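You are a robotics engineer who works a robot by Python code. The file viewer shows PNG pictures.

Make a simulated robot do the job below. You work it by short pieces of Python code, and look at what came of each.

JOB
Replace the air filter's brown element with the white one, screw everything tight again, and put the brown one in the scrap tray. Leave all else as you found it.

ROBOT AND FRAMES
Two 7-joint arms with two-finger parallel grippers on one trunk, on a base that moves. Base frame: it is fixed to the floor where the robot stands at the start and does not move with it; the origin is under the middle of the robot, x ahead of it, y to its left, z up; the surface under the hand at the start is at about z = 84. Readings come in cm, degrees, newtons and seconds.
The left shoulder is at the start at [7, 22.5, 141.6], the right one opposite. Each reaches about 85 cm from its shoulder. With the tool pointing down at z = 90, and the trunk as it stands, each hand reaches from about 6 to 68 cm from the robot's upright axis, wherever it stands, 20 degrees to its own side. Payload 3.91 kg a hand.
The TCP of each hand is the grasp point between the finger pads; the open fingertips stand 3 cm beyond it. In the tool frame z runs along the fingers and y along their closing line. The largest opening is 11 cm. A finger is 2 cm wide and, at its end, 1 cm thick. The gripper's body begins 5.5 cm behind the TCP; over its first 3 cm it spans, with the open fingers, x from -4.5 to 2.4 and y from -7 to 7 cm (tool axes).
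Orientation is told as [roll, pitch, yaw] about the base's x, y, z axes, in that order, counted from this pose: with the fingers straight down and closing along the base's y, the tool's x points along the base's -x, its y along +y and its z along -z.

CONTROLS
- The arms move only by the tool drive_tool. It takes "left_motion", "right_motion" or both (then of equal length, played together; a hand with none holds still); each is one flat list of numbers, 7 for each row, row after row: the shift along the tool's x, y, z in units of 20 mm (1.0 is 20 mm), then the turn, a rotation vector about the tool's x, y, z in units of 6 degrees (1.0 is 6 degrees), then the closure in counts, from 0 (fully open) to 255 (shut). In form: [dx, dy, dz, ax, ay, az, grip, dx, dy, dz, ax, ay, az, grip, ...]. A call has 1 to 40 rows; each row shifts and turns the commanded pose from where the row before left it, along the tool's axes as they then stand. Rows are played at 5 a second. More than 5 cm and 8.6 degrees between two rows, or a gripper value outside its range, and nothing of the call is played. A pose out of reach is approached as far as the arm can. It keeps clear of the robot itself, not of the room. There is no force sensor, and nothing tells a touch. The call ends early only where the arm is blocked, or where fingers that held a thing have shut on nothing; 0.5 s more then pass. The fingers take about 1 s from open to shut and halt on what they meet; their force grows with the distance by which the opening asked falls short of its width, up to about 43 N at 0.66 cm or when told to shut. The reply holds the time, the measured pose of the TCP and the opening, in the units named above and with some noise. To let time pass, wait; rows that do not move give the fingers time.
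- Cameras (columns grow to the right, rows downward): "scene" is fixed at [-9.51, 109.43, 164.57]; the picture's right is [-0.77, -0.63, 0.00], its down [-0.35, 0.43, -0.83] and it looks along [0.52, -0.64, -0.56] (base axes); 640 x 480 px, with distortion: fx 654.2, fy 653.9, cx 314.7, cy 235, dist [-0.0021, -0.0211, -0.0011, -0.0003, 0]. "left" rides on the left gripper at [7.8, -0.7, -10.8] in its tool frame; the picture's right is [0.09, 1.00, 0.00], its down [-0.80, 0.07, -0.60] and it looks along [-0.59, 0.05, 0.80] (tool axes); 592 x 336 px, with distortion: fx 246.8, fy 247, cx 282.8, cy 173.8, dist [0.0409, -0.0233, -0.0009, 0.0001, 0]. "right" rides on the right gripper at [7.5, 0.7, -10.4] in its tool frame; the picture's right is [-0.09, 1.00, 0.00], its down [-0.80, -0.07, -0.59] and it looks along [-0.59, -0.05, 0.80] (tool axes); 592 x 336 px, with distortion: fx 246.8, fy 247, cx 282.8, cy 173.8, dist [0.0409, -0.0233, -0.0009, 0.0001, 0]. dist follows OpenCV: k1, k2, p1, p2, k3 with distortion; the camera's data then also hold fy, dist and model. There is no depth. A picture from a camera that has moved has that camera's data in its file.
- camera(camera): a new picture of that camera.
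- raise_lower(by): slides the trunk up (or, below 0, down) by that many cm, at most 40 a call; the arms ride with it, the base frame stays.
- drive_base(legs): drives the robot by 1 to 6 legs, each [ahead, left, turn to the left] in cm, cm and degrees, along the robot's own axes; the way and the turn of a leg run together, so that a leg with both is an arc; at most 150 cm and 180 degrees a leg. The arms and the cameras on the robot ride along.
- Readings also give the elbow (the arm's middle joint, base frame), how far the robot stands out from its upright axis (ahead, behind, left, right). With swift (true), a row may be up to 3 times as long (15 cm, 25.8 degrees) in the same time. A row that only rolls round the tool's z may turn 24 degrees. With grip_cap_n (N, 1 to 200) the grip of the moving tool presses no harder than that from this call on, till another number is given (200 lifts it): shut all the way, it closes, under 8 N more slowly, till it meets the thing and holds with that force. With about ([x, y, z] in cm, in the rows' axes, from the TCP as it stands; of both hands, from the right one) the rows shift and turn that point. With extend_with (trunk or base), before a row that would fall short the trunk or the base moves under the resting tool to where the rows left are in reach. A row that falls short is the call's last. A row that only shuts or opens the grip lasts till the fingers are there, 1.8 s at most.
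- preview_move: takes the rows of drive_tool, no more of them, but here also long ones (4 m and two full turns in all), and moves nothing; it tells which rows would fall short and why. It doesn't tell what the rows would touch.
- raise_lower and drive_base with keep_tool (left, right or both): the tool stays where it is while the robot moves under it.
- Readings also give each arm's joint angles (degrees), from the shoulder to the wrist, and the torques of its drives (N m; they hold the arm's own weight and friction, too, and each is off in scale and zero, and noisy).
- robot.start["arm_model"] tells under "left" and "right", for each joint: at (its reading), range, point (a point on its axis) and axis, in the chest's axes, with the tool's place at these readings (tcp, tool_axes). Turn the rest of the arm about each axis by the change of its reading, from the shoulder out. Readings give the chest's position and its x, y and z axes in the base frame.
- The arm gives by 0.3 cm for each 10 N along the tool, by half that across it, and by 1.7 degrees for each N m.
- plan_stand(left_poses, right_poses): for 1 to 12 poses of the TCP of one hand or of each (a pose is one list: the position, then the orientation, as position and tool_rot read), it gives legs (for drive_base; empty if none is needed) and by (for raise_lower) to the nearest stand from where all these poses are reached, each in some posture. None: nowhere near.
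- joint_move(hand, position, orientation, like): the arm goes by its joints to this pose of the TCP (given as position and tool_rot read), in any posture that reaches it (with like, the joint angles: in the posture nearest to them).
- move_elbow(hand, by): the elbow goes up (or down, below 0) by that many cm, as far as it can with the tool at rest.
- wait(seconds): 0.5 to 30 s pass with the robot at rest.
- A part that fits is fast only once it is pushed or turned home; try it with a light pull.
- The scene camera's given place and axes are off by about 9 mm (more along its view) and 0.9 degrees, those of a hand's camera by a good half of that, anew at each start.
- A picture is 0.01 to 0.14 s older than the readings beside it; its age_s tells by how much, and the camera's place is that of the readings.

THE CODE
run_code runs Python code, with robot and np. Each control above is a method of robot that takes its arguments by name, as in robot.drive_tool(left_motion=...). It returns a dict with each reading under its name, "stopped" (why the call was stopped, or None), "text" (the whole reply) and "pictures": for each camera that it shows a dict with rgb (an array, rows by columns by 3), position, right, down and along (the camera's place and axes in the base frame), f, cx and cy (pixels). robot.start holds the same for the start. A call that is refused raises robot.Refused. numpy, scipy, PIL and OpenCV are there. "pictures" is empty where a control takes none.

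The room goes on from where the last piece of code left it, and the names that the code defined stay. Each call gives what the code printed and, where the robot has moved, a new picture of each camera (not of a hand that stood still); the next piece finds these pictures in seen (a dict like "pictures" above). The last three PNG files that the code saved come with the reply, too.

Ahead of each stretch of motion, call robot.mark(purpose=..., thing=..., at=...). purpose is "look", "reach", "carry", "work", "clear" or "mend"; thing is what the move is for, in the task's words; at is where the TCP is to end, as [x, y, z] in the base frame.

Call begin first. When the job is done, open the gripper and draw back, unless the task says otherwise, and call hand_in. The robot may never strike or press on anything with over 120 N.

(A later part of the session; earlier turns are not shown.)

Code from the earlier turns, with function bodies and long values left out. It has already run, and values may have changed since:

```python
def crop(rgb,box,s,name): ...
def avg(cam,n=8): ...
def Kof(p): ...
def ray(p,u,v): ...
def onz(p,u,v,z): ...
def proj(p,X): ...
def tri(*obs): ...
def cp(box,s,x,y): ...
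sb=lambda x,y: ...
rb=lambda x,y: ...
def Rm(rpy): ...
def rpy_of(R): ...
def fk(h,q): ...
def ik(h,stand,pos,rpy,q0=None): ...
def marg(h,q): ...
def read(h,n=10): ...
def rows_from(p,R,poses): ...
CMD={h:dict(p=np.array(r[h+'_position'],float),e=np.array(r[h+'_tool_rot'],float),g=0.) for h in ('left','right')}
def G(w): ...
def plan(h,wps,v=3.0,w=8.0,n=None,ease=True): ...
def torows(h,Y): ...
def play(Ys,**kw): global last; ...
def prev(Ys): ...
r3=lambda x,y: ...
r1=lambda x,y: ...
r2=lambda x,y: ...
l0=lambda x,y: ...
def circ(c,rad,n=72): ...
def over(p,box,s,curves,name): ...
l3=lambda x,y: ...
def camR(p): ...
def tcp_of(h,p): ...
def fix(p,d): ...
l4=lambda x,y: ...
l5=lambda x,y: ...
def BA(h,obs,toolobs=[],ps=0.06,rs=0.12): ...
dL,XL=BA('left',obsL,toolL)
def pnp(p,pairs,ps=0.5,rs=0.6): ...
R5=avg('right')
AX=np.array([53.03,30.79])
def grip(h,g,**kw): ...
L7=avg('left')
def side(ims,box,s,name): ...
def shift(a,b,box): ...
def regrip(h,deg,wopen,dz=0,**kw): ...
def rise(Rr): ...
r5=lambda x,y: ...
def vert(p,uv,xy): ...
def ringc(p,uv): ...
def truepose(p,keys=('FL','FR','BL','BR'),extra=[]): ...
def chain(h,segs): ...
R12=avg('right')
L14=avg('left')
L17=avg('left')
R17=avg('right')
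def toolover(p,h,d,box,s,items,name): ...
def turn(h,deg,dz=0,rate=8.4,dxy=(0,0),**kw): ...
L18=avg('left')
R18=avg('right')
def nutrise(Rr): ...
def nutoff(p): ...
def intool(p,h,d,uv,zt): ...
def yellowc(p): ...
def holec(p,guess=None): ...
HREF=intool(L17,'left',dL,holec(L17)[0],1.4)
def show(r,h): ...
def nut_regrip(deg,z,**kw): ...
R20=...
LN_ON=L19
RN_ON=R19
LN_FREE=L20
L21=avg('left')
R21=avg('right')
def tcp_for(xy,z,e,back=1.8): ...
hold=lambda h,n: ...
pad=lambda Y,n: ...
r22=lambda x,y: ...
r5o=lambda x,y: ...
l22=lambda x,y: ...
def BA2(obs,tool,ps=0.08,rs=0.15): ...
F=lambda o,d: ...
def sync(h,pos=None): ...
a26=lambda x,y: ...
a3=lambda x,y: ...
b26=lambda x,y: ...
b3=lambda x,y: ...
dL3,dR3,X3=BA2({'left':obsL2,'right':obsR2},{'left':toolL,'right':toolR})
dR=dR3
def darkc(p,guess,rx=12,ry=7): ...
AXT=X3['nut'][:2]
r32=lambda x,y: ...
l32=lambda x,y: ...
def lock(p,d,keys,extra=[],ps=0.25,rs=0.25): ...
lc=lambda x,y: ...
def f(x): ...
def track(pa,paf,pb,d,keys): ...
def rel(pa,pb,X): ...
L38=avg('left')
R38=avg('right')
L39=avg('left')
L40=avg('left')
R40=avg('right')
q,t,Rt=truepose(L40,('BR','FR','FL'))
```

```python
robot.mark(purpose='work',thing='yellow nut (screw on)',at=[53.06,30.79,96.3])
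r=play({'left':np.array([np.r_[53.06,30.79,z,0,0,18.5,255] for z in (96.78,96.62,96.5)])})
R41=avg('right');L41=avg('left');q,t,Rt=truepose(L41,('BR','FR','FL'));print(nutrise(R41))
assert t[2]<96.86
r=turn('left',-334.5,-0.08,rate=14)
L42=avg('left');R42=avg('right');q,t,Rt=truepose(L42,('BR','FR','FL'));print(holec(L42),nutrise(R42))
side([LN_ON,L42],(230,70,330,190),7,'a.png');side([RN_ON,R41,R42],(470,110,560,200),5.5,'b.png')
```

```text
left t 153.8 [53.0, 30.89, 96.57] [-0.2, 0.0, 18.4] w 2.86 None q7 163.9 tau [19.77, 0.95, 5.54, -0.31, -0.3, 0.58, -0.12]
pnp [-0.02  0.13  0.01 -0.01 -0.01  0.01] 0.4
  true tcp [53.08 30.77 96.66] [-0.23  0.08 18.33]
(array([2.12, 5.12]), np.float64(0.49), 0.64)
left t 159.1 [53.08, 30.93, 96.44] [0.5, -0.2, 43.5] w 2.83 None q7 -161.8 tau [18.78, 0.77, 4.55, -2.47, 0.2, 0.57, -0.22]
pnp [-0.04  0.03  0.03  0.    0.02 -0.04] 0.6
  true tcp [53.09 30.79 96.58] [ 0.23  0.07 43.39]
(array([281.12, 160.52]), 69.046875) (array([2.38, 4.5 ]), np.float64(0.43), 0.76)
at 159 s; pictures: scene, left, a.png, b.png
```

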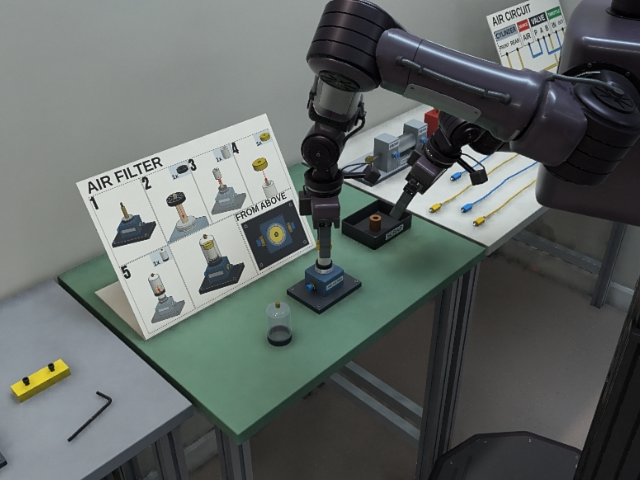

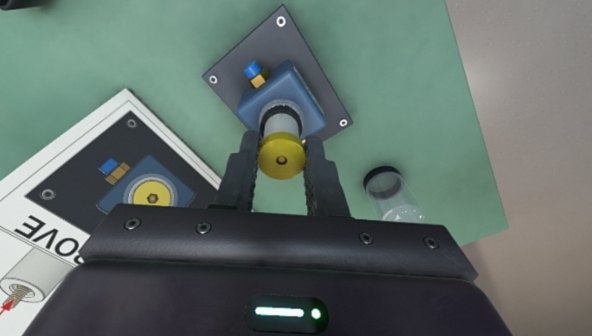

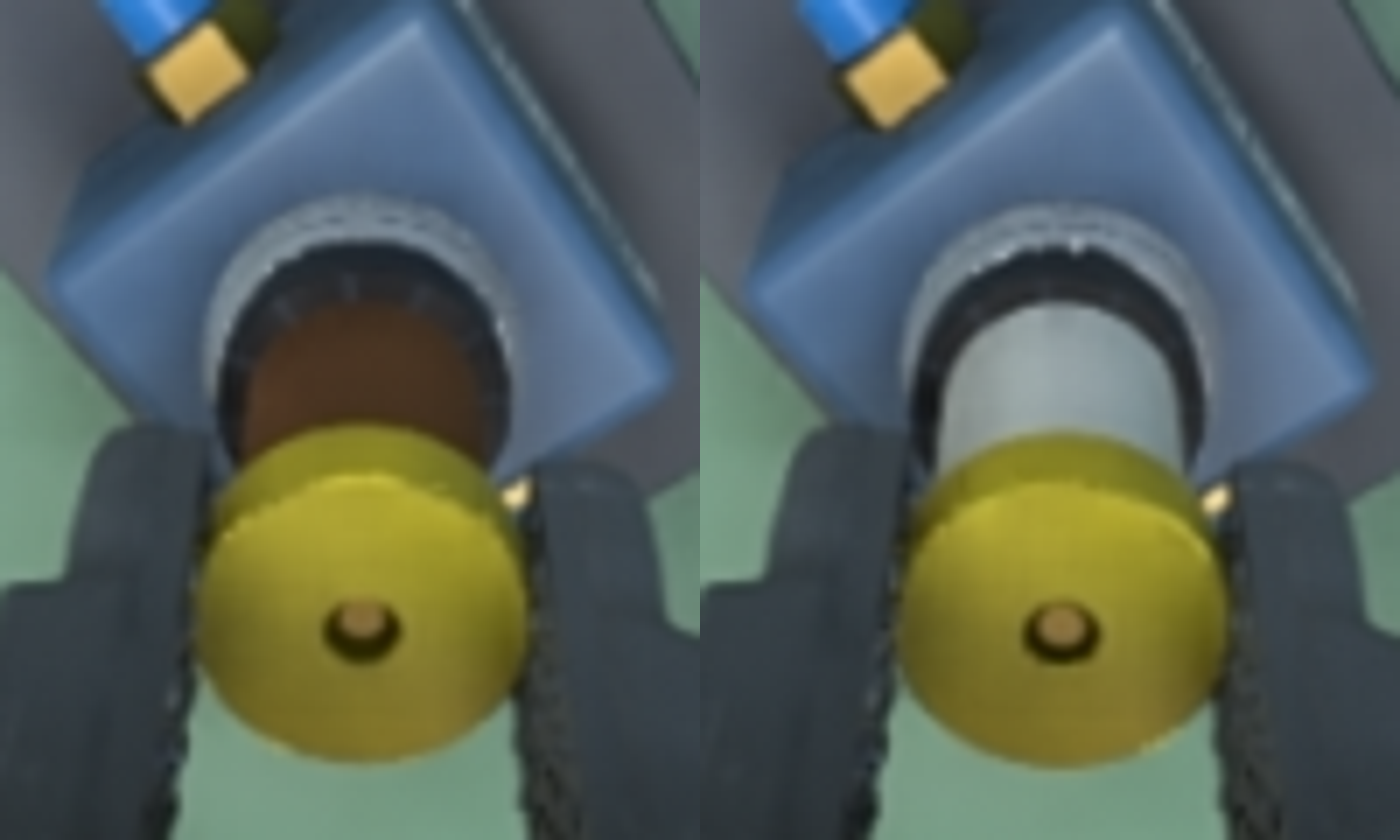

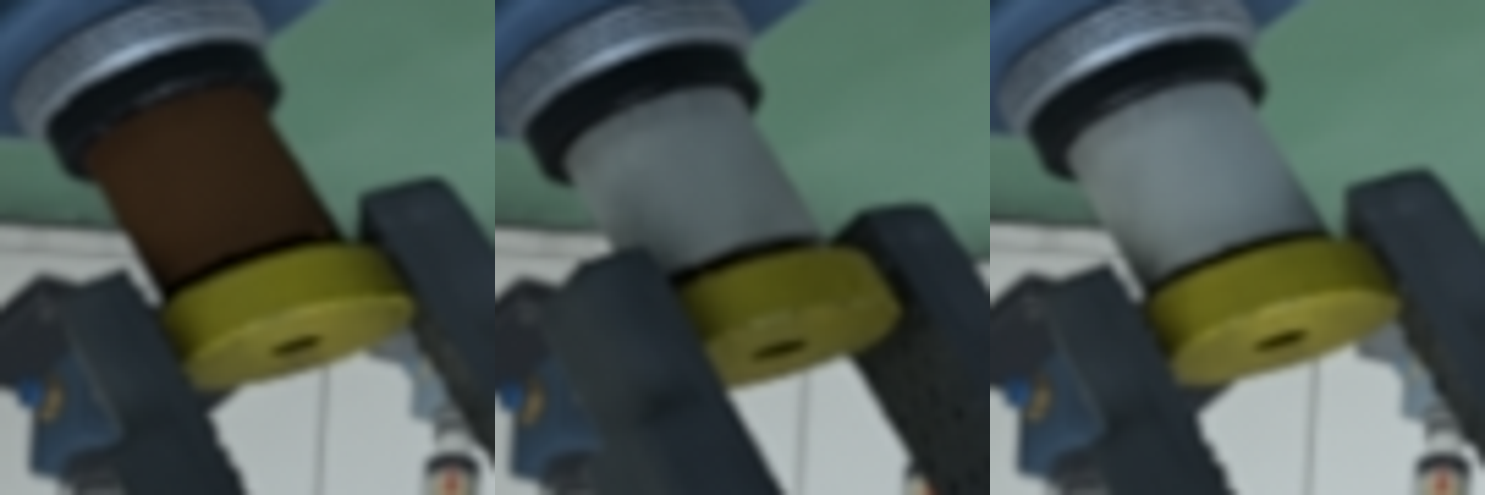

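```python
def nutrise(Rr):
    a=shift(RN_ON,Rr,(440,70,540,100))[0];b,q=shift(RN_ON,Rr,(514,165,535,179));return round(0.32+(b-a)[1]/10.5,2),q
print(nutrise(R17),nutrise(R18),nutrise(R41),nutrise(R42))
def nut_regrip(deg,z,**kw):
    h='left';s=np.sign(deg);grip(h,G(4.1));turn(h,deg-6*s,z-CMD[h]['p'][2],rate=23)
    p=avg(h,4);c,a=holec(p);o=intool(p,h,dL,c,1.4)-HREF;d=(Rm(CMD[h]['e'])@o)[:2];print('off',o,d,a)
    assert np.linalg.norm(d)<0.5 and 50<a<110
    CMD[h]['p'][:2]=AX-0.8*d
    play({h:np.array([np.r_[AX,z,CMD[h]['e']+[0,0,6*s],G(4.1)],np.r_[AX,z,CMD[h]['e']+[0,0,6*s],255]])},**kw)
for z in (96.53,96.45):
    nut_regrip(334,z,grip_cap_n=20);Ra=avg('right')
    r=turn('left',-334,-0.1,rate=18)
    L43=avg('left');R43=avg('right');q,t,Rt=truepose(L43,('BR','FR','FL'));print(nutrise(Ra),nutrise(R43))
    if abs(r['left_joint torques'][6]+0.16)>0.2: break
side([L17,L43],(230,70,330,190),7,'a.png');side([R17,R42,R43],(470,110,560,200),5.5,'b.png')
```

```text
(np.float64(-0.03), 0.95) (np.float64(0.02), 0.9) (np.float64(0.38), 0.94) (np.float64(0.36), 0.99)
left t 159.8 [52.88, 30.82, 96.52] [-0.1, 0.4, 43.9] w 4.12 None q7 -161.8 tau [20.36, 2.36, 4.77, -4.55, -0.13, 0.04, -0.13]
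left t 163.5 [52.88, 30.76, 96.39] [-0.1, 0.2, 11.8] w 4.12 None q7 154.3 tau [20.45, 1.23, 5.89, -1.99, -0.23, 0.07, -0.2]
off [-0.23  0.05  0.  ] [0.21 0.1 ] 77.03125
left t 165.4 [53.04, 30.78, 96.52] [0.2, 0.1, 17.9] w 2.86 None q7 159.9 tau [20.46, 1.75, 5.47, -1.46, -0.21, 0.01, -0.16]
left t 169.8 [53.03, 30.76, 96.35] [-0.1, 0.2, 43.6] w 2.85 None q7 -162.8 tau [23.64, 2.6, 4.61, -5.12, -0.09, -0.41, -0.22]
pnp [-0.01  0.11 -0.14 -0.    0.   -0.01] 0.3
  true tcp [53.03 30.74 96.44] [-0.16  0.31 43.61]
(np.float64(0.33), 0.93) (np.float64(0.26), 0.98)
left t 170.5 [53.03, 30.85, 96.45] [-0.1, 0.2, 43.6] w 4.06 None q7 -162.9 tau [21.26, 1.97, 4.7, -3.68, -0.23, -0.03, -0.14]
left t 174.2 [53.01, 30.94, 96.38] [0.0, 0.0, 11.7] w 4.06 None q7 154.8 tau [21.99, 1.06, 5.96, -2.3, -0.23, 0.05, -0.21]
off [-0.08 -0.01  0.  ] [0.08 0.  ] 76.5234375
left t 176.2 [53.03, 30.86, 96.5] [0.0, 0.3, 17.8] w 2.89 None q7 160.0 tau [20.72, 1.89, 5.45, -1.39, -0.31, -0.03, -0.21]
left t 180.6 [53.1, 30.9, 96.44] [0.2, 0.0, 43.7] w 2.89 None q7 -163.1 tau [20.91, 0.73, 5.71, -3.51, 0.32, 0.32, -0.19]
pnp [-0.03  0.08 -0.01 -0.    0.02 -0.04] 0.8
  true tcp [53.16 30.83 96.48] [ 0.23  0.13 43.66]
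(np.float64(0.25), 0.92) (np.float64(0.2), 0.96)
at 181 s; pictures: scene, a.png, b.png
```

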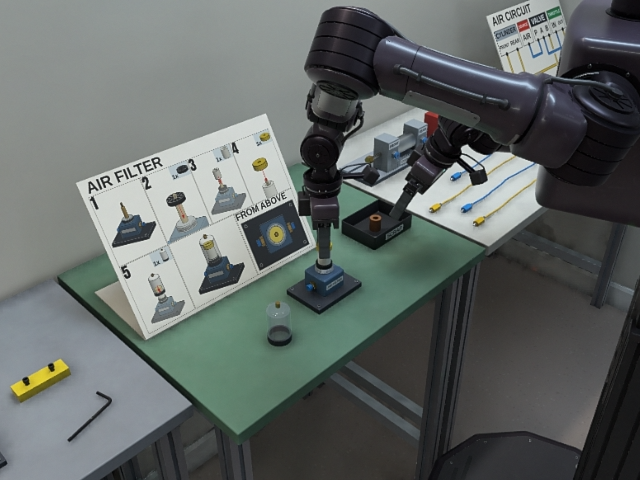

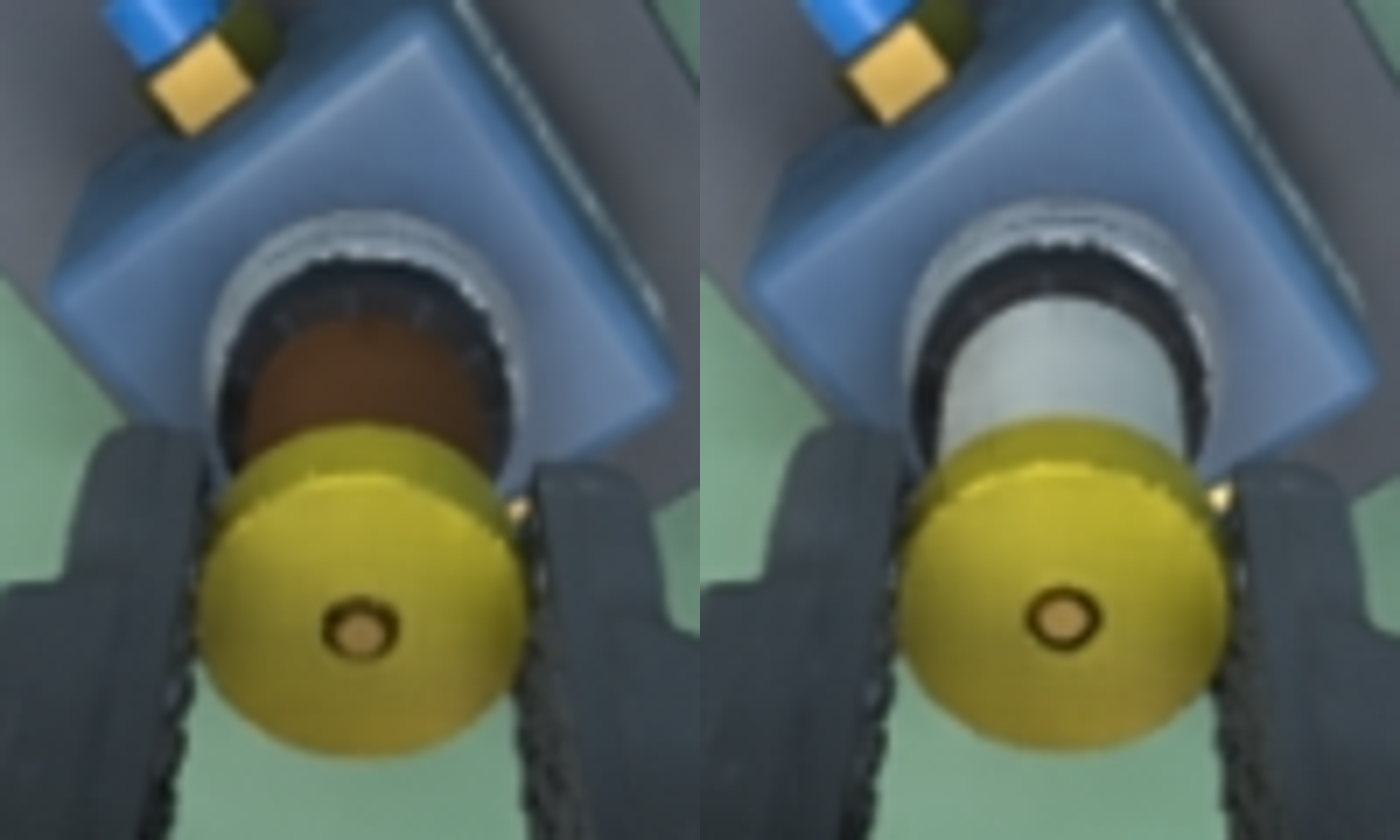

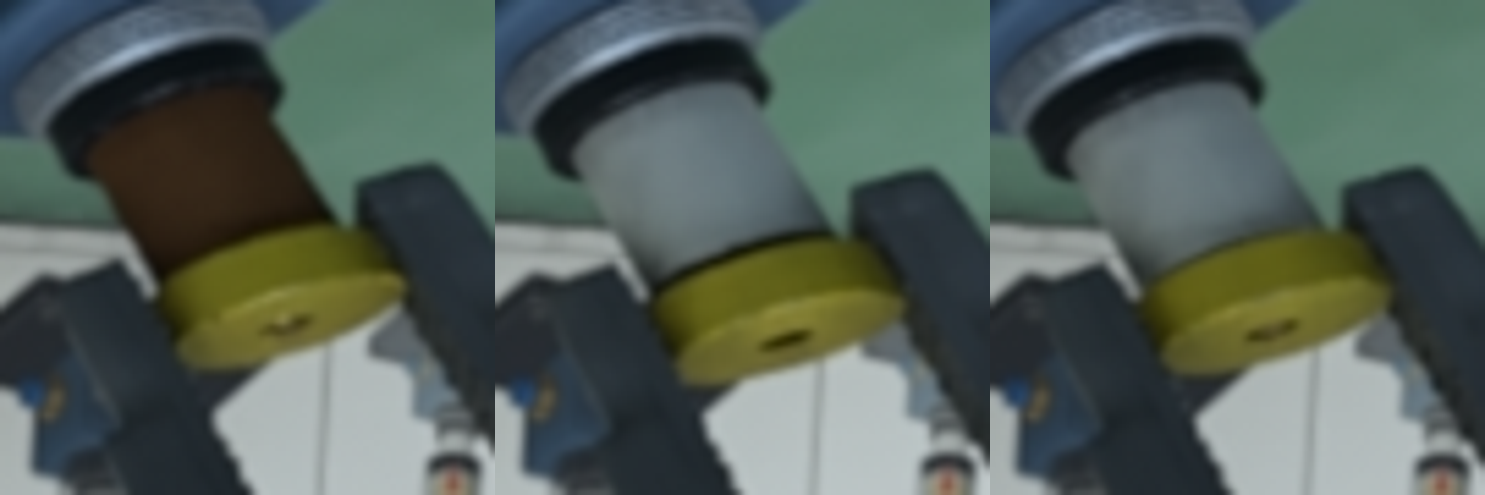

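```python
tq=lambda r:round(r['left_joint torques'][6]+0.16,2)
nut_regrip(334,96.38,grip_cap_n=20)
r=turn('left',-334,-0.09,rate=18)
L44=avg('left');R44=avg('right');print(nutrise(R44),tq(r))
side([L17,L18,L44],(255,130,310,185),9,'a.png');side([R17,R43,R44],(470,110,560,200),5.5,'b.png')
```

```text
left t 181.9 [53.17, 30.76, 96.47] [0.2, 0.2, 43.8] w 4.07 None q7 -163.1 tau [21.07, 2.34, 4.52, -4.08, -0.2, 0.01, -0.13]
left t 185.6 [53.17, 30.94, 96.49] [-0.2, 0.1, 12.1] w 4.07 None q7 154.3 tau [21.34, 1.97, 6.08, -1.45, -0.17, 0.0, -0.2]
off [ 0.11 -0.03  0.  ] [-0.1  -0.06] 72.4765625
left t 187.1 [53.02, 30.84, 96.35] [-0.1, 0.2, 17.8] w 2.86 None q7 160.3 tau [21.53, 1.68, 6.76, -1.92, 0.18, 0.05, -0.24]
left t 191.5 [52.97, 30.87, 96.2] [0.1, 0.0, 43.7] w 2.86 None q7 -163.2 tau [22.08, 1.72, 5.77, -4.11, 0.5, -0.17, -0.19]
(np.float64(0.07), 0.95) -0.03
at 191 s; pictures: scene, a.png, b.png
```

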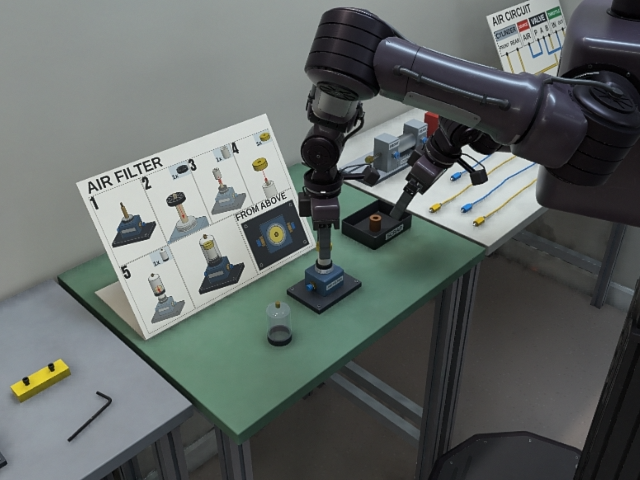

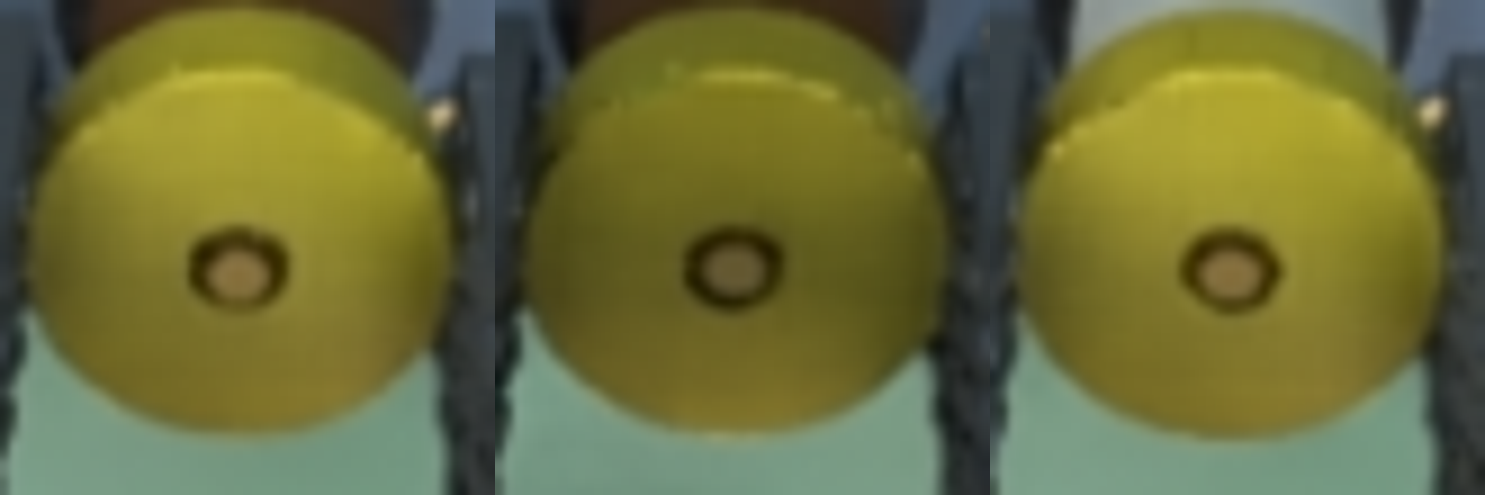

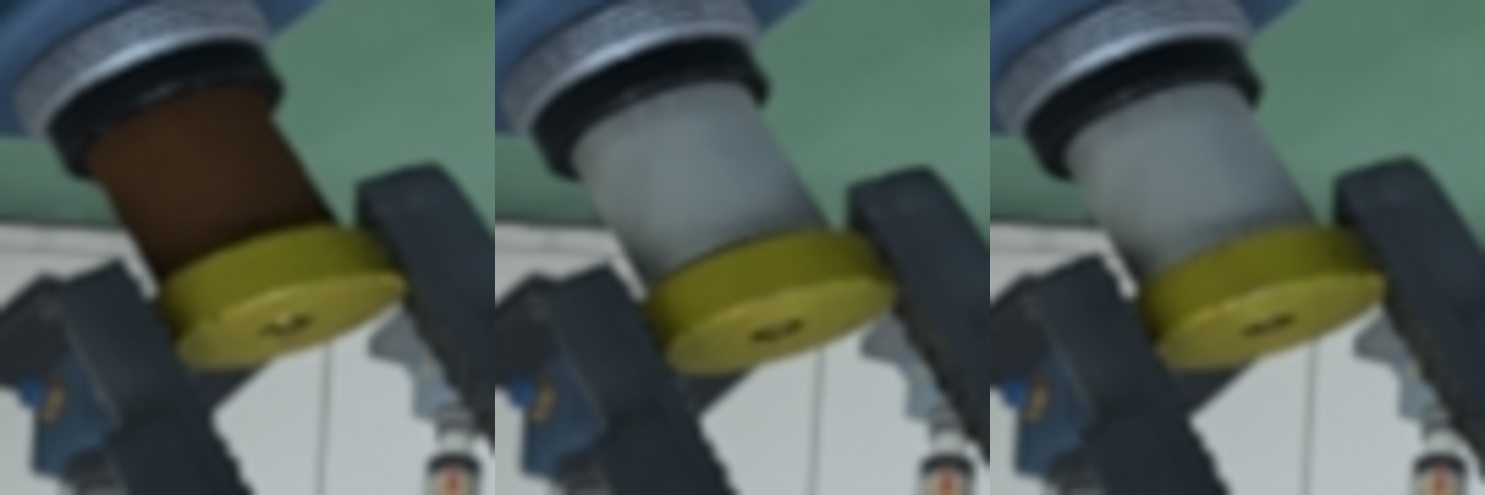

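```python
nut_regrip(334,96.3,grip_cap_n=30)
tot=0
for st in [72]+[32]*8:
    r=turn('left',-st,-0.008*st/32,rate=8.4);tot+=st;print('total',tot,'torque',tq(r))
    if abs(tq(r))>0.15: break
L45=avg('left');R45=avg('right');print(nutrise(R45))
side([L17,L44,L45],(255,130,310,185),9,'a.png');side([R17,R44,R45],(470,110,560,200),5.5,'b.png')
```

```text
left t 192.6 [53.09, 30.72, 96.26] [0.1, 0.1, 43.7] w 4.04 None q7 -163.2 tau [21.32, 2.35, 4.73, -3.6, -0.12, -0.04, -0.16]
left t 196.2 [52.95, 30.77, 96.27] [-0.1, 0.2, 12.0] w 4.04 None q7 154.3 tau [21.16, 1.23, 6.11, -1.81, -0.1, 0.06, -0.21]
off [-0.07 -0.06  0.  ] [ 0.08 -0.04] 80.953125
left t 197.4 [53.06, 30.91, 96.35] [0.0, 0.4, 18.1] w 2.87 None q7 160.3 tau [21.82, 0.96, 6.39, -1.89, 0.02, -0.07, -0.13]
left t 199.7 [53.01, 30.69, 96.24] [0.0, 0.2, -53.8] w 2.87 None q7 92.2 tau [22.82, 1.69, 5.67, -2.76, -0.05, -0.12, -0.24]
total 72 torque -0.08
left t 201.1 [53.07, 30.65, 96.28] [-0.1, 0.3, -86.1] w 2.87 None q7 62.0 tau [23.77, 1.76, 5.49, -4.96, 0.0, -0.56, -0.38]
total 104 torque -0.22
(np.float64(0.17), 0.82)
at 201 s; pictures: scene, left, a.png, b.png
```

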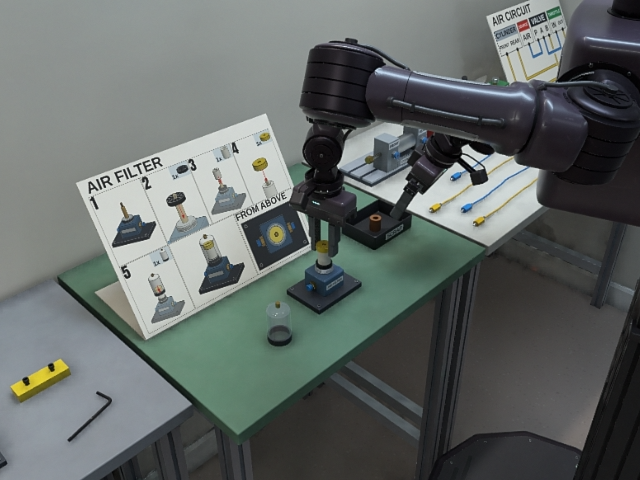

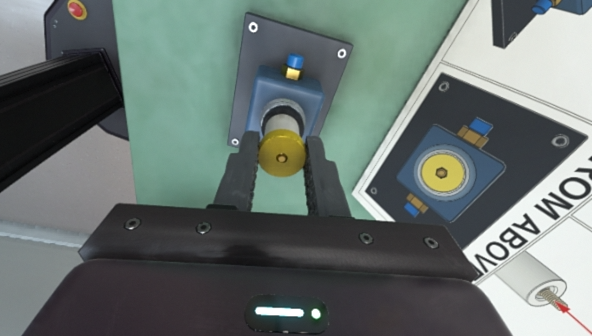

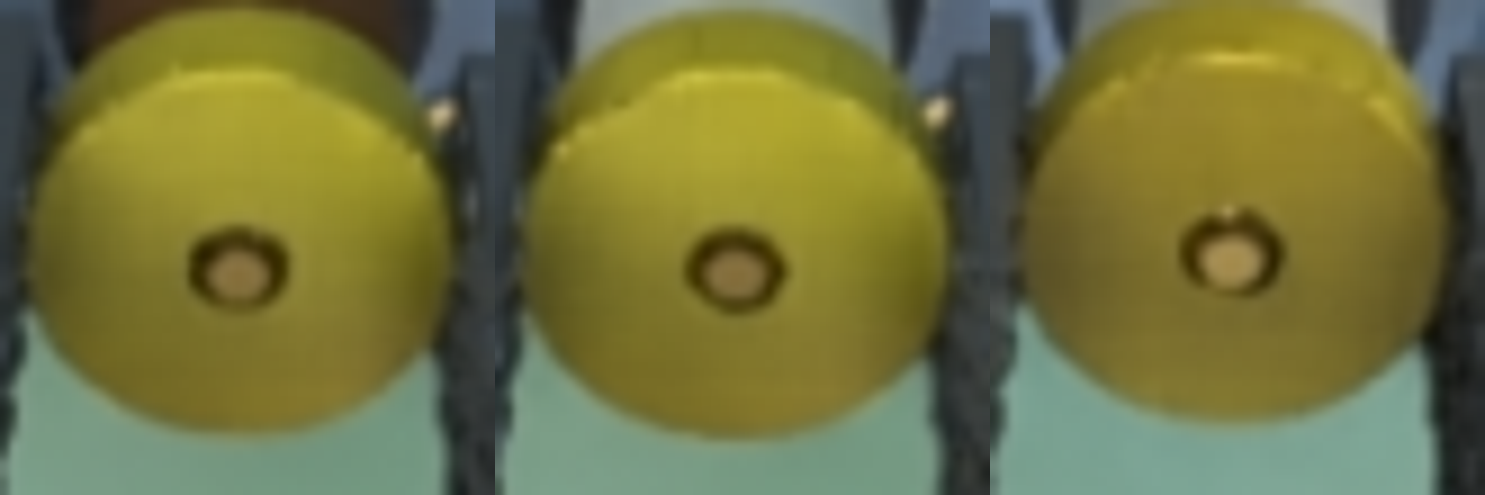

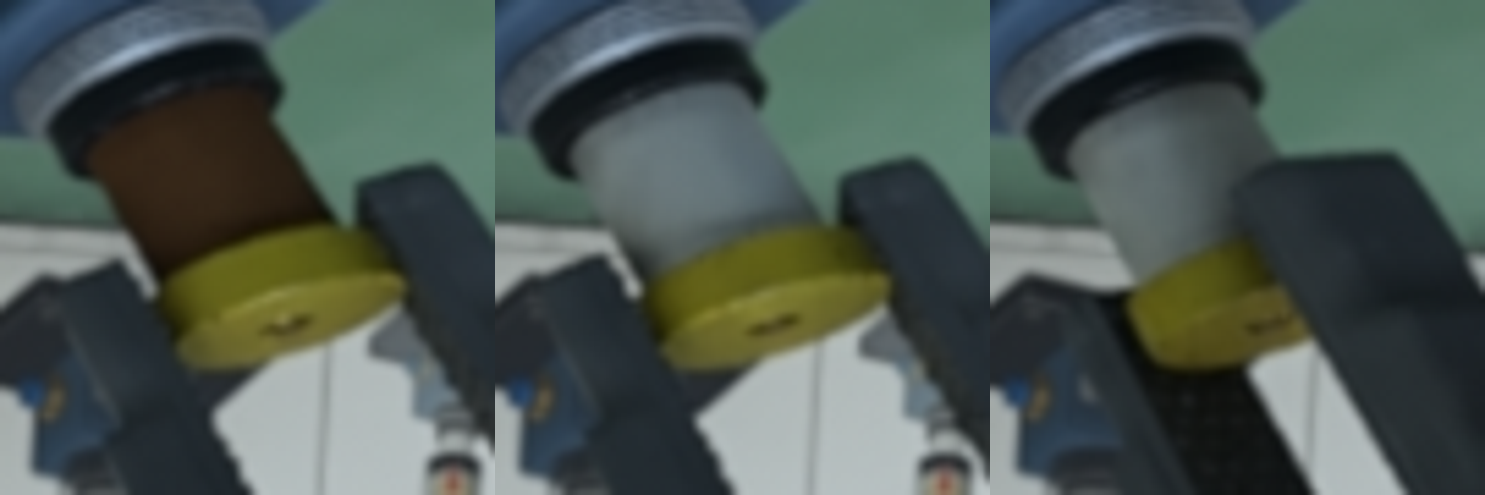

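```python
for st in [8]*3:
    r=turn('left',-st,0,rate=8.4);tot+=st;print('total',tot,'torque',tq(r))
    if abs(tq(r))>0.42: break
L46=avg('left');R46=avg('right')
side([L17,L45,L46],(255,125,310,185),9,'a.png')
```

```text
left t 201.6 [53.06, 30.66, 96.28] [-0.2, 0.0, -93.9] w 2.87 None q7 55.1 tau [23.77, 1.82, 5.73, -5.22, 0.16, -0.52, -0.42]
total 112 torque -0.26
left t 202.2 [53.0, 30.82, 96.42] [-0.4, -0.4, -102.1] w 2.87 None q7 47.2 tau [23.67, 2.13, 5.31, -4.55, 0.06, -0.48, -0.33]
total 120 torque -0.17
left t 202.7 [53.0, 30.81, 96.42] [-0.4, 0.0, -109.7] w 2.86 None q7 40.3 tau [23.5, 1.46, 5.48, -4.82, 0.28, -0.73, -0.43]
total 128 torque -0.27
at 203 s; pictures: scene, left, a.png
```

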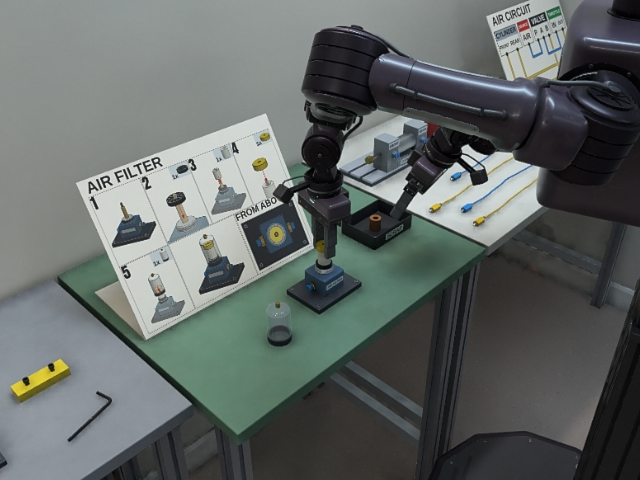

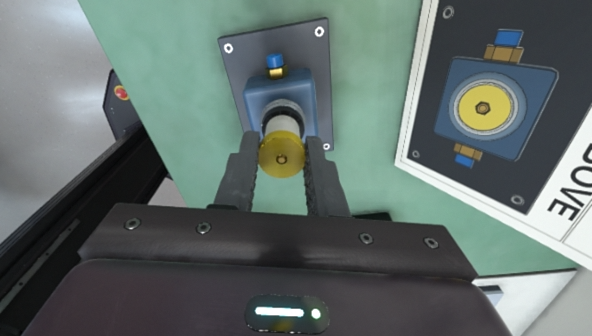

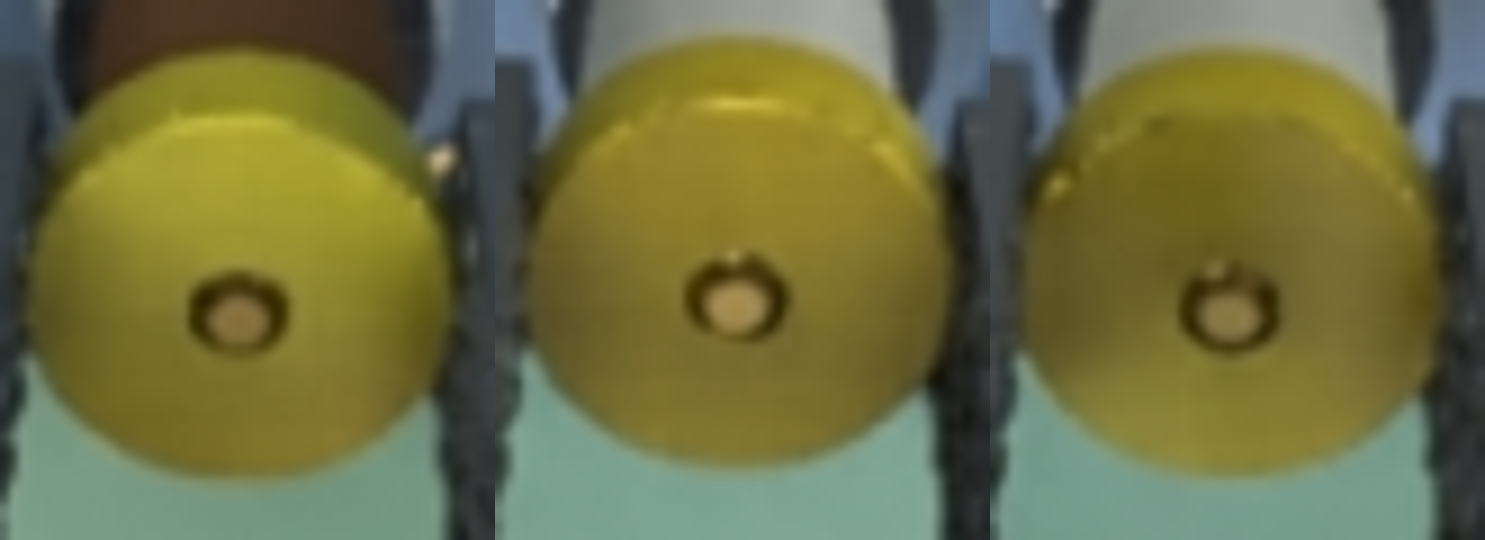

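```python
r=grip('left',255,grip_cap_n=200)
for st in [8,8]:
    r=turn('left',-st,0,rate=8.4);tot+=st;print('total',tot,'torque',tq(r))
    if abs(tq(r))>0.45: break
L47=avg('left',16);R47=avg('right',16)
side([L17,L46,L47],(255,125,310,185),9,'a.png');side([R17,R46,R47],(470,110,560,200),5.5,'b.png')
```

```text
left t 203.3 [53.0, 30.82, 96.42] [-0.4, -0.2, -110.2] w 2.81 None q7 39.7 tau [23.17, 0.97, 5.88, -5.72, 0.15, -0.55, -0.33]
left t 203.9 [52.99, 30.82, 96.42] [-0.4, -0.4, -117.5] w 2.81 None q7 32.8 tau [23.84, 1.2, 5.56, -5.63, 0.24, -0.61, -0.6]
total 136 torque -0.44
left t 204.4 [53.0, 30.86, 96.41] [-0.3, -0.3, -125.3] w 2.81 None q7 24.6 tau [22.03, 1.1, 4.79, -3.92, 0.08, -0.54, -0.72]
total 144 torque -0.56
at 204 s; pictures: scene, left, a.png, b.png
```

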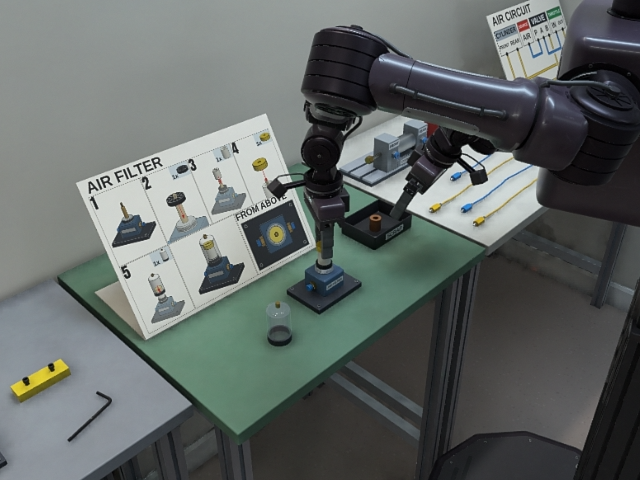

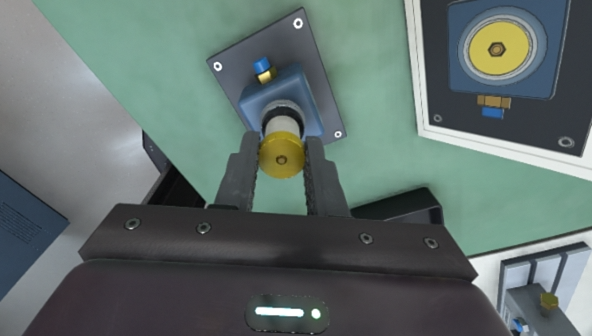

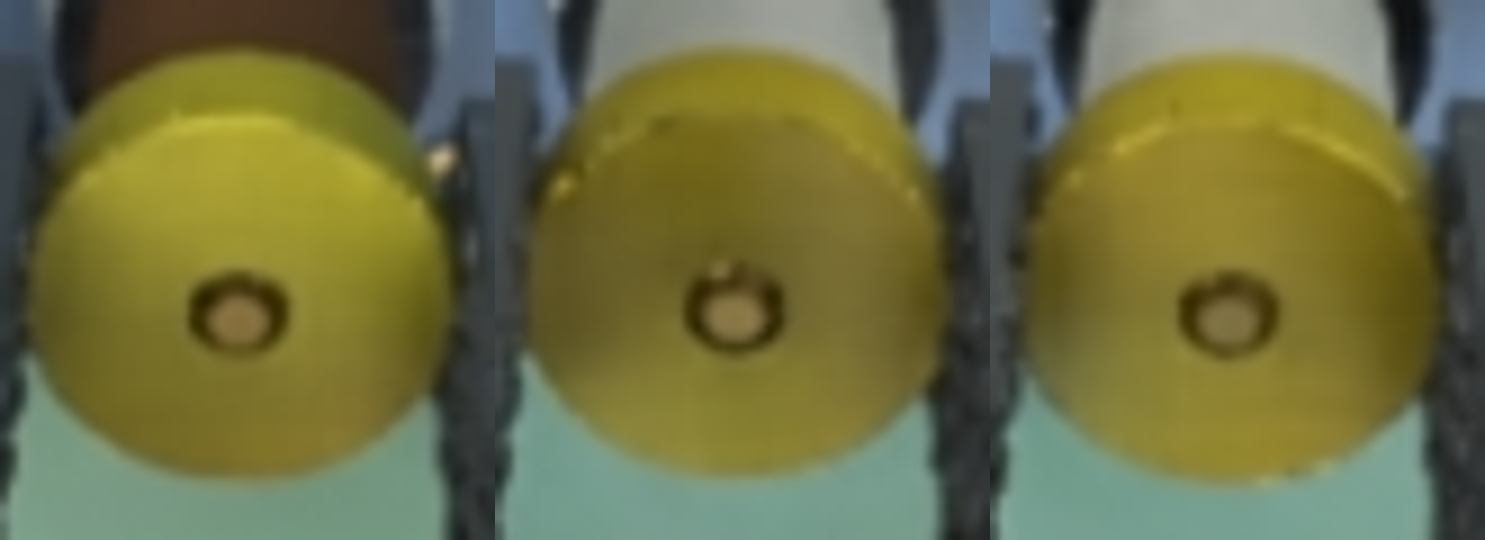

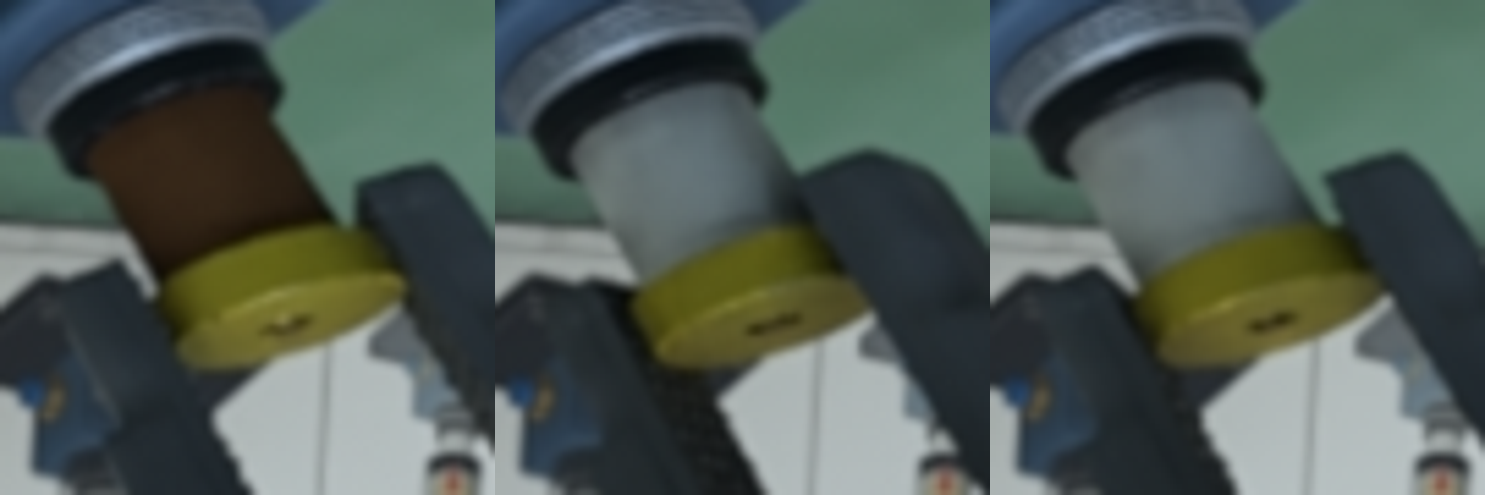

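```python
robot.mark(purpose='clear',thing='yellow nut',at=[53.03,30.79,99.5])
r=grip('left',G(4.6));sync('left');print(CMD['left'])
BW=np.array([50.64,46.53])
robot.mark(purpose='reach',thing='air filter bowl',at=[50.64,46.53,90.05])
Y=plan('left',[([*AX,99],[0,0,-120],G(5)),([52.6,34,100.3],[0,0,-109],G(5.6)),([50.9,44.5,99.3],[0,0,-84],G(6.4)),([*BW,95.5],[0,0,-70],G(6.4)),([*BW,90.1],[0,0,-60],G(6.0))],v=2.3);prev({'left':Y});r=play({'left':Y})
L48=avg('left');R48=avg('right')
side([L7,L14,L48],(230,90,335,220),4.6,'a.png');side([R12,R48],(460,100,560,200),7,'b.png')
print(shift(L14,L48,(268,176,296,209)),shift(L14,L48,(258,92,304,112)));print(shift(R12,R48,(440,70,540,100)),shift(R12,R48,(497,160,542,180)))
```

```text
left t 205.5 [53.07, 30.7, 96.23] [-0.2, -0.3, -126.1] w 4.63 None q7 24.0 tau [21.55, 1.65, 5.06, -3.71, -0.19, -0.03, -0.21]
{'p': array([53.07, 30.7 , 96.23]), 'e': array([  -0.14,   -0.21, -126.07]), 'g': np.float64(148.36363636363635)}
every row is in reach
left t 209.2 [50.81, 46.7, 90.24] [0.0, -0.2, -60.1] w 5.97 None q7 64.9 tau [20.61, 1.19, 5.12, -2.15, -0.23, 0.04, -0.15]
(array([-3.88, -3.38]), 0.96) (array([-1.88, -1.75]), 0.97)
(array([-0.25, -1.38]), 0.99) (array([ 0.  , -0.38]), 0.99)
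at 209 s; pictures: scene, left, a.png, b.png
```

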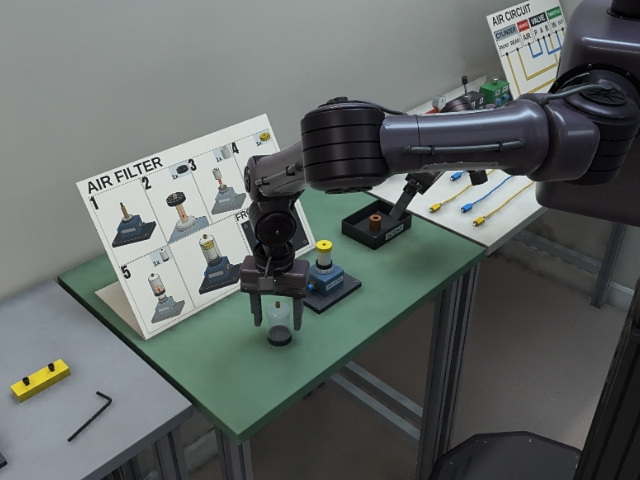

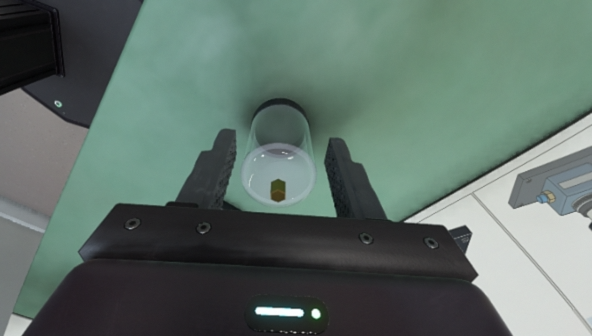

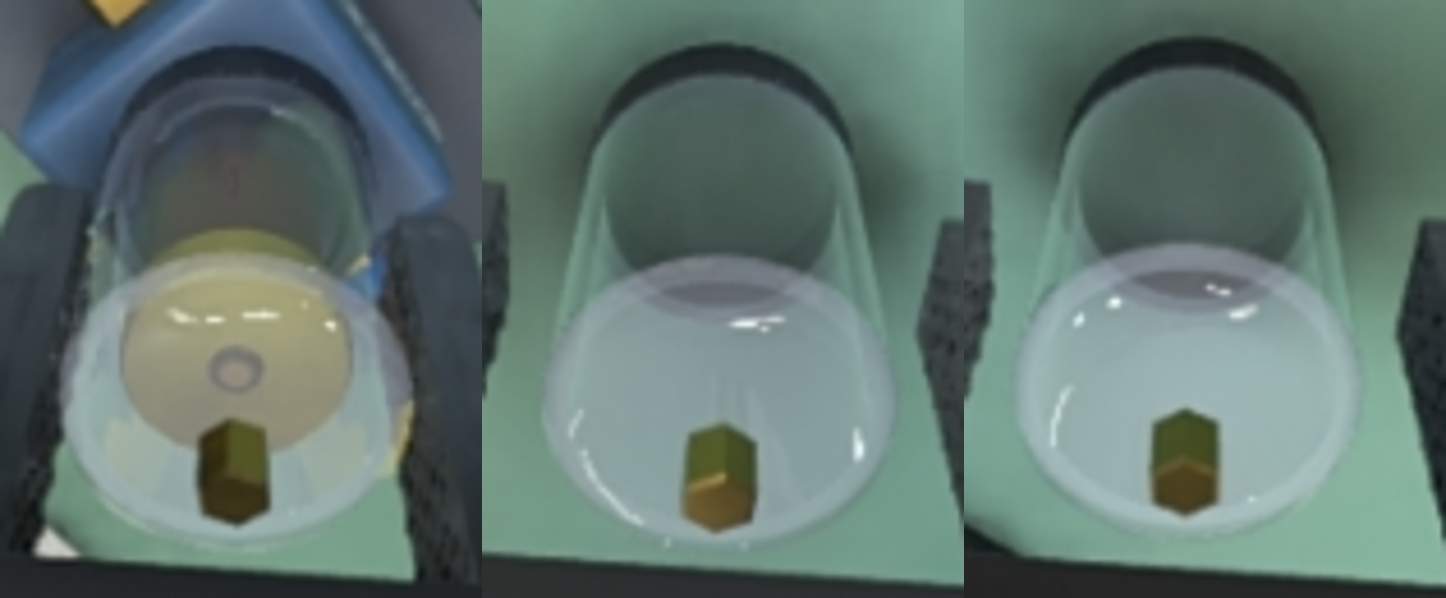

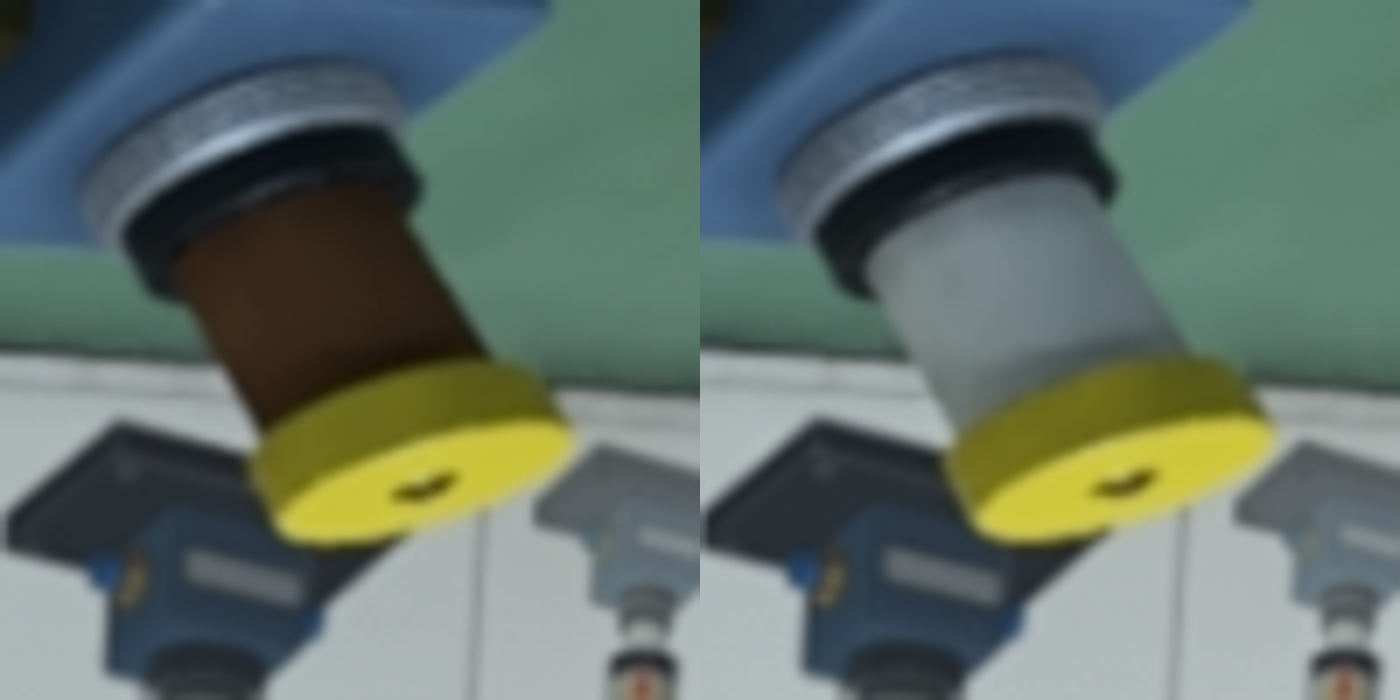

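```python
def rlock(p):
    pf=fix(p,dR);prs=[]
    for k,uv in [('FR',(344,139)),('FL',(804,189)),('BR',(112,419)),('p2',(252,666))]:
        u=np.array(r5(*uv));x,y=int(round(u[0])),int(round(u[1]));s,q=shift(R5,p,(x-9,y-9,x+10,y+10))
        if q>0.9: prs.append((X3[k],u+s))
    return fix(pf,pnp(pf,prs,0.2,0.15))
for p in (R12,R48):
    pf=rlock(p);s,q=shift(R12,p,(497,160,542,180));s2,q2=shift(R12,p,(474,108,516,122));print(vert(pf,np.array(cp((460,100),7,424,485))+s,AXT),vert(pf,np.array([495,115])+s2,AXT-[1.0,1.4]))
c=CMD['left'];c['p']=np.r_[BW,90.05]-(Rm(c['e'])@np.array([0.02,-0.17,0.2]))
r=play({'left':np.array([np.r_[BW,90.05,0,0,-60,G(6)],np.r_[BW,90.05,0,0,-60,255]])},grip_cap_n=35)
L49=avg('left');print(shift(L14,L49,(268,176,296,209)),shift(L14,L49,(258,92,304,112)))
side([L7,L14,L49],(230,90,335,220),4.6,'a.png')
```

```text
pnp [ 0.06  0.02 -0.02  0.01  0.05  0.03] 0.7
[53.07 30.84 94.91] [51.66 29.76 89.79]
pnp [-0.    0.04 -0.16  0.01  0.03  0.01] 0.7
[53.08 30.83 94.9 ] [51.68 29.74 89.78]
left t 210.3 [50.62, 46.52, 89.99] [0.1, -0.1, -59.9] w 4.28 None q7 65.2 tau [19.78, 0.86, 5.22, -2.74, -0.19, 0.04, -0.19]
(array([-0.88, -1.62]), 0.97) (array([ 0.38, -1.38]), 0.97)
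at 210 s; pictures: scene, left, a.png
```

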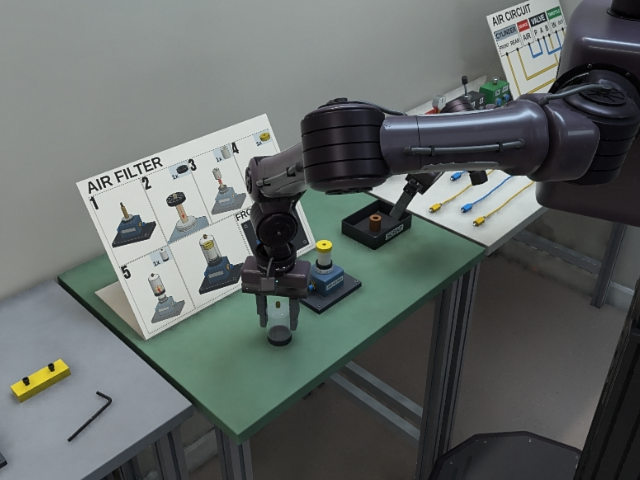

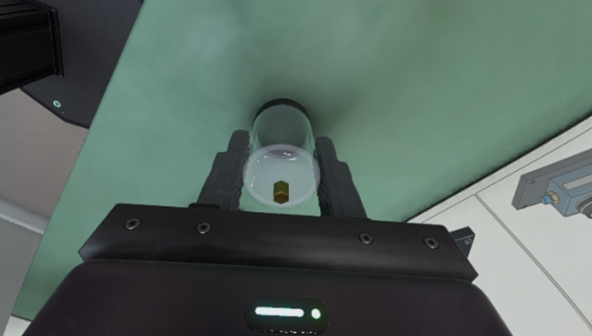

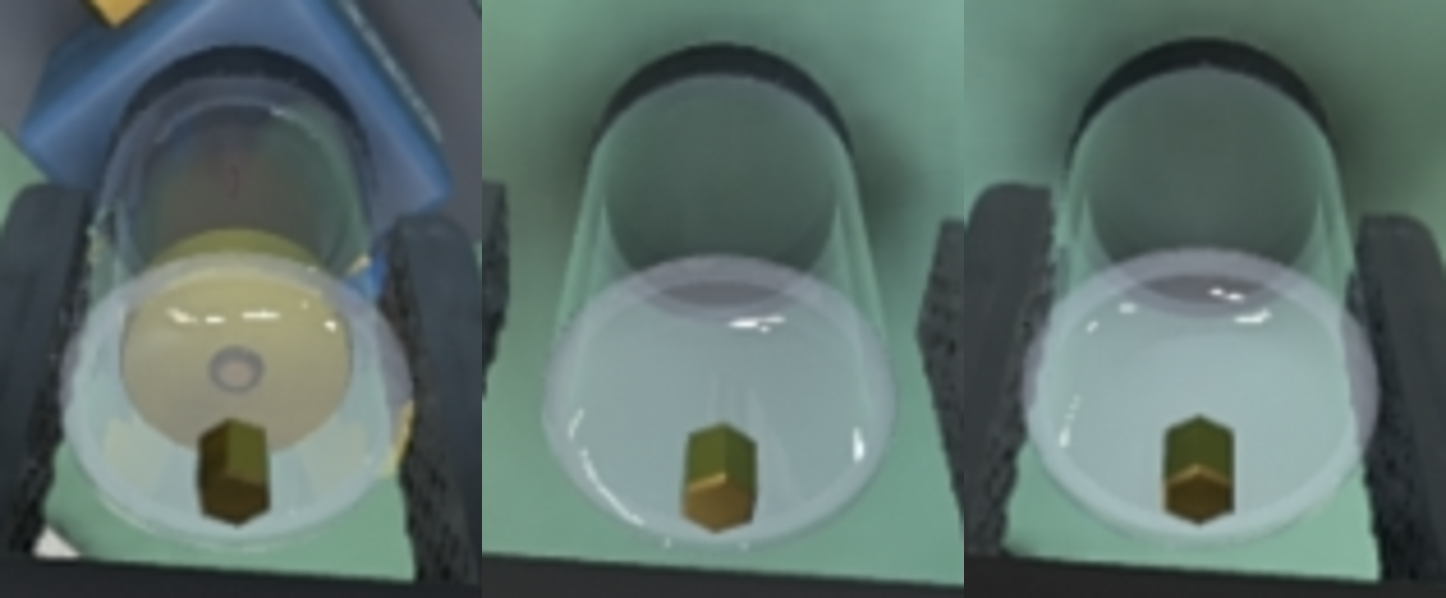

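```python
robot.mark(purpose='carry',thing='air filter bowl',at=[53.05,30.8,95.8])
Y=plan('left',[([*BW,94.5],[0,0,-52],255),([51.2,43,100.5],[0,0,-28],255),([52.8,33,103],[0,0,8],255),([53.05,30.8,101.8],[0,0,18],255)],v=2.4);prev({'left':Y});r=play({'left':Y})
L50=avg('left');R50=avg('right');S50=avg('scene');q,t,Rt=truepose(L50,('BR','FR','FL'))
print(shift(L49,L50,(268,176,296,209)))
side([L49,L50],(215,20,350,220),4.6,'a.png');crop(R50['rgb'],(450,90,592,270),5.5,'b.png');crop(S50['rgb'],(300,195,350,285),11,'c.png')
```

```text
every row is in reach
left t 213.9 [53.11, 30.86, 101.7] [-0.1, 0.1, 17.8] w 4.23 None q7 164.1 tau [21.41, 1.79, 6.12, -2.8, -0.25, 0.02, -0.21]
pnp [-0.06 -0.07 -0.07  0.01 -0.02  0.03] 0.6
  true tcp [ 53.2   30.77 101.72] [-0.12  0.3  17.8 ]
(array([-0.12, -0.12]), 0.89)
at 214 s; pictures: scene, left, a.png, b.png, c.png
```

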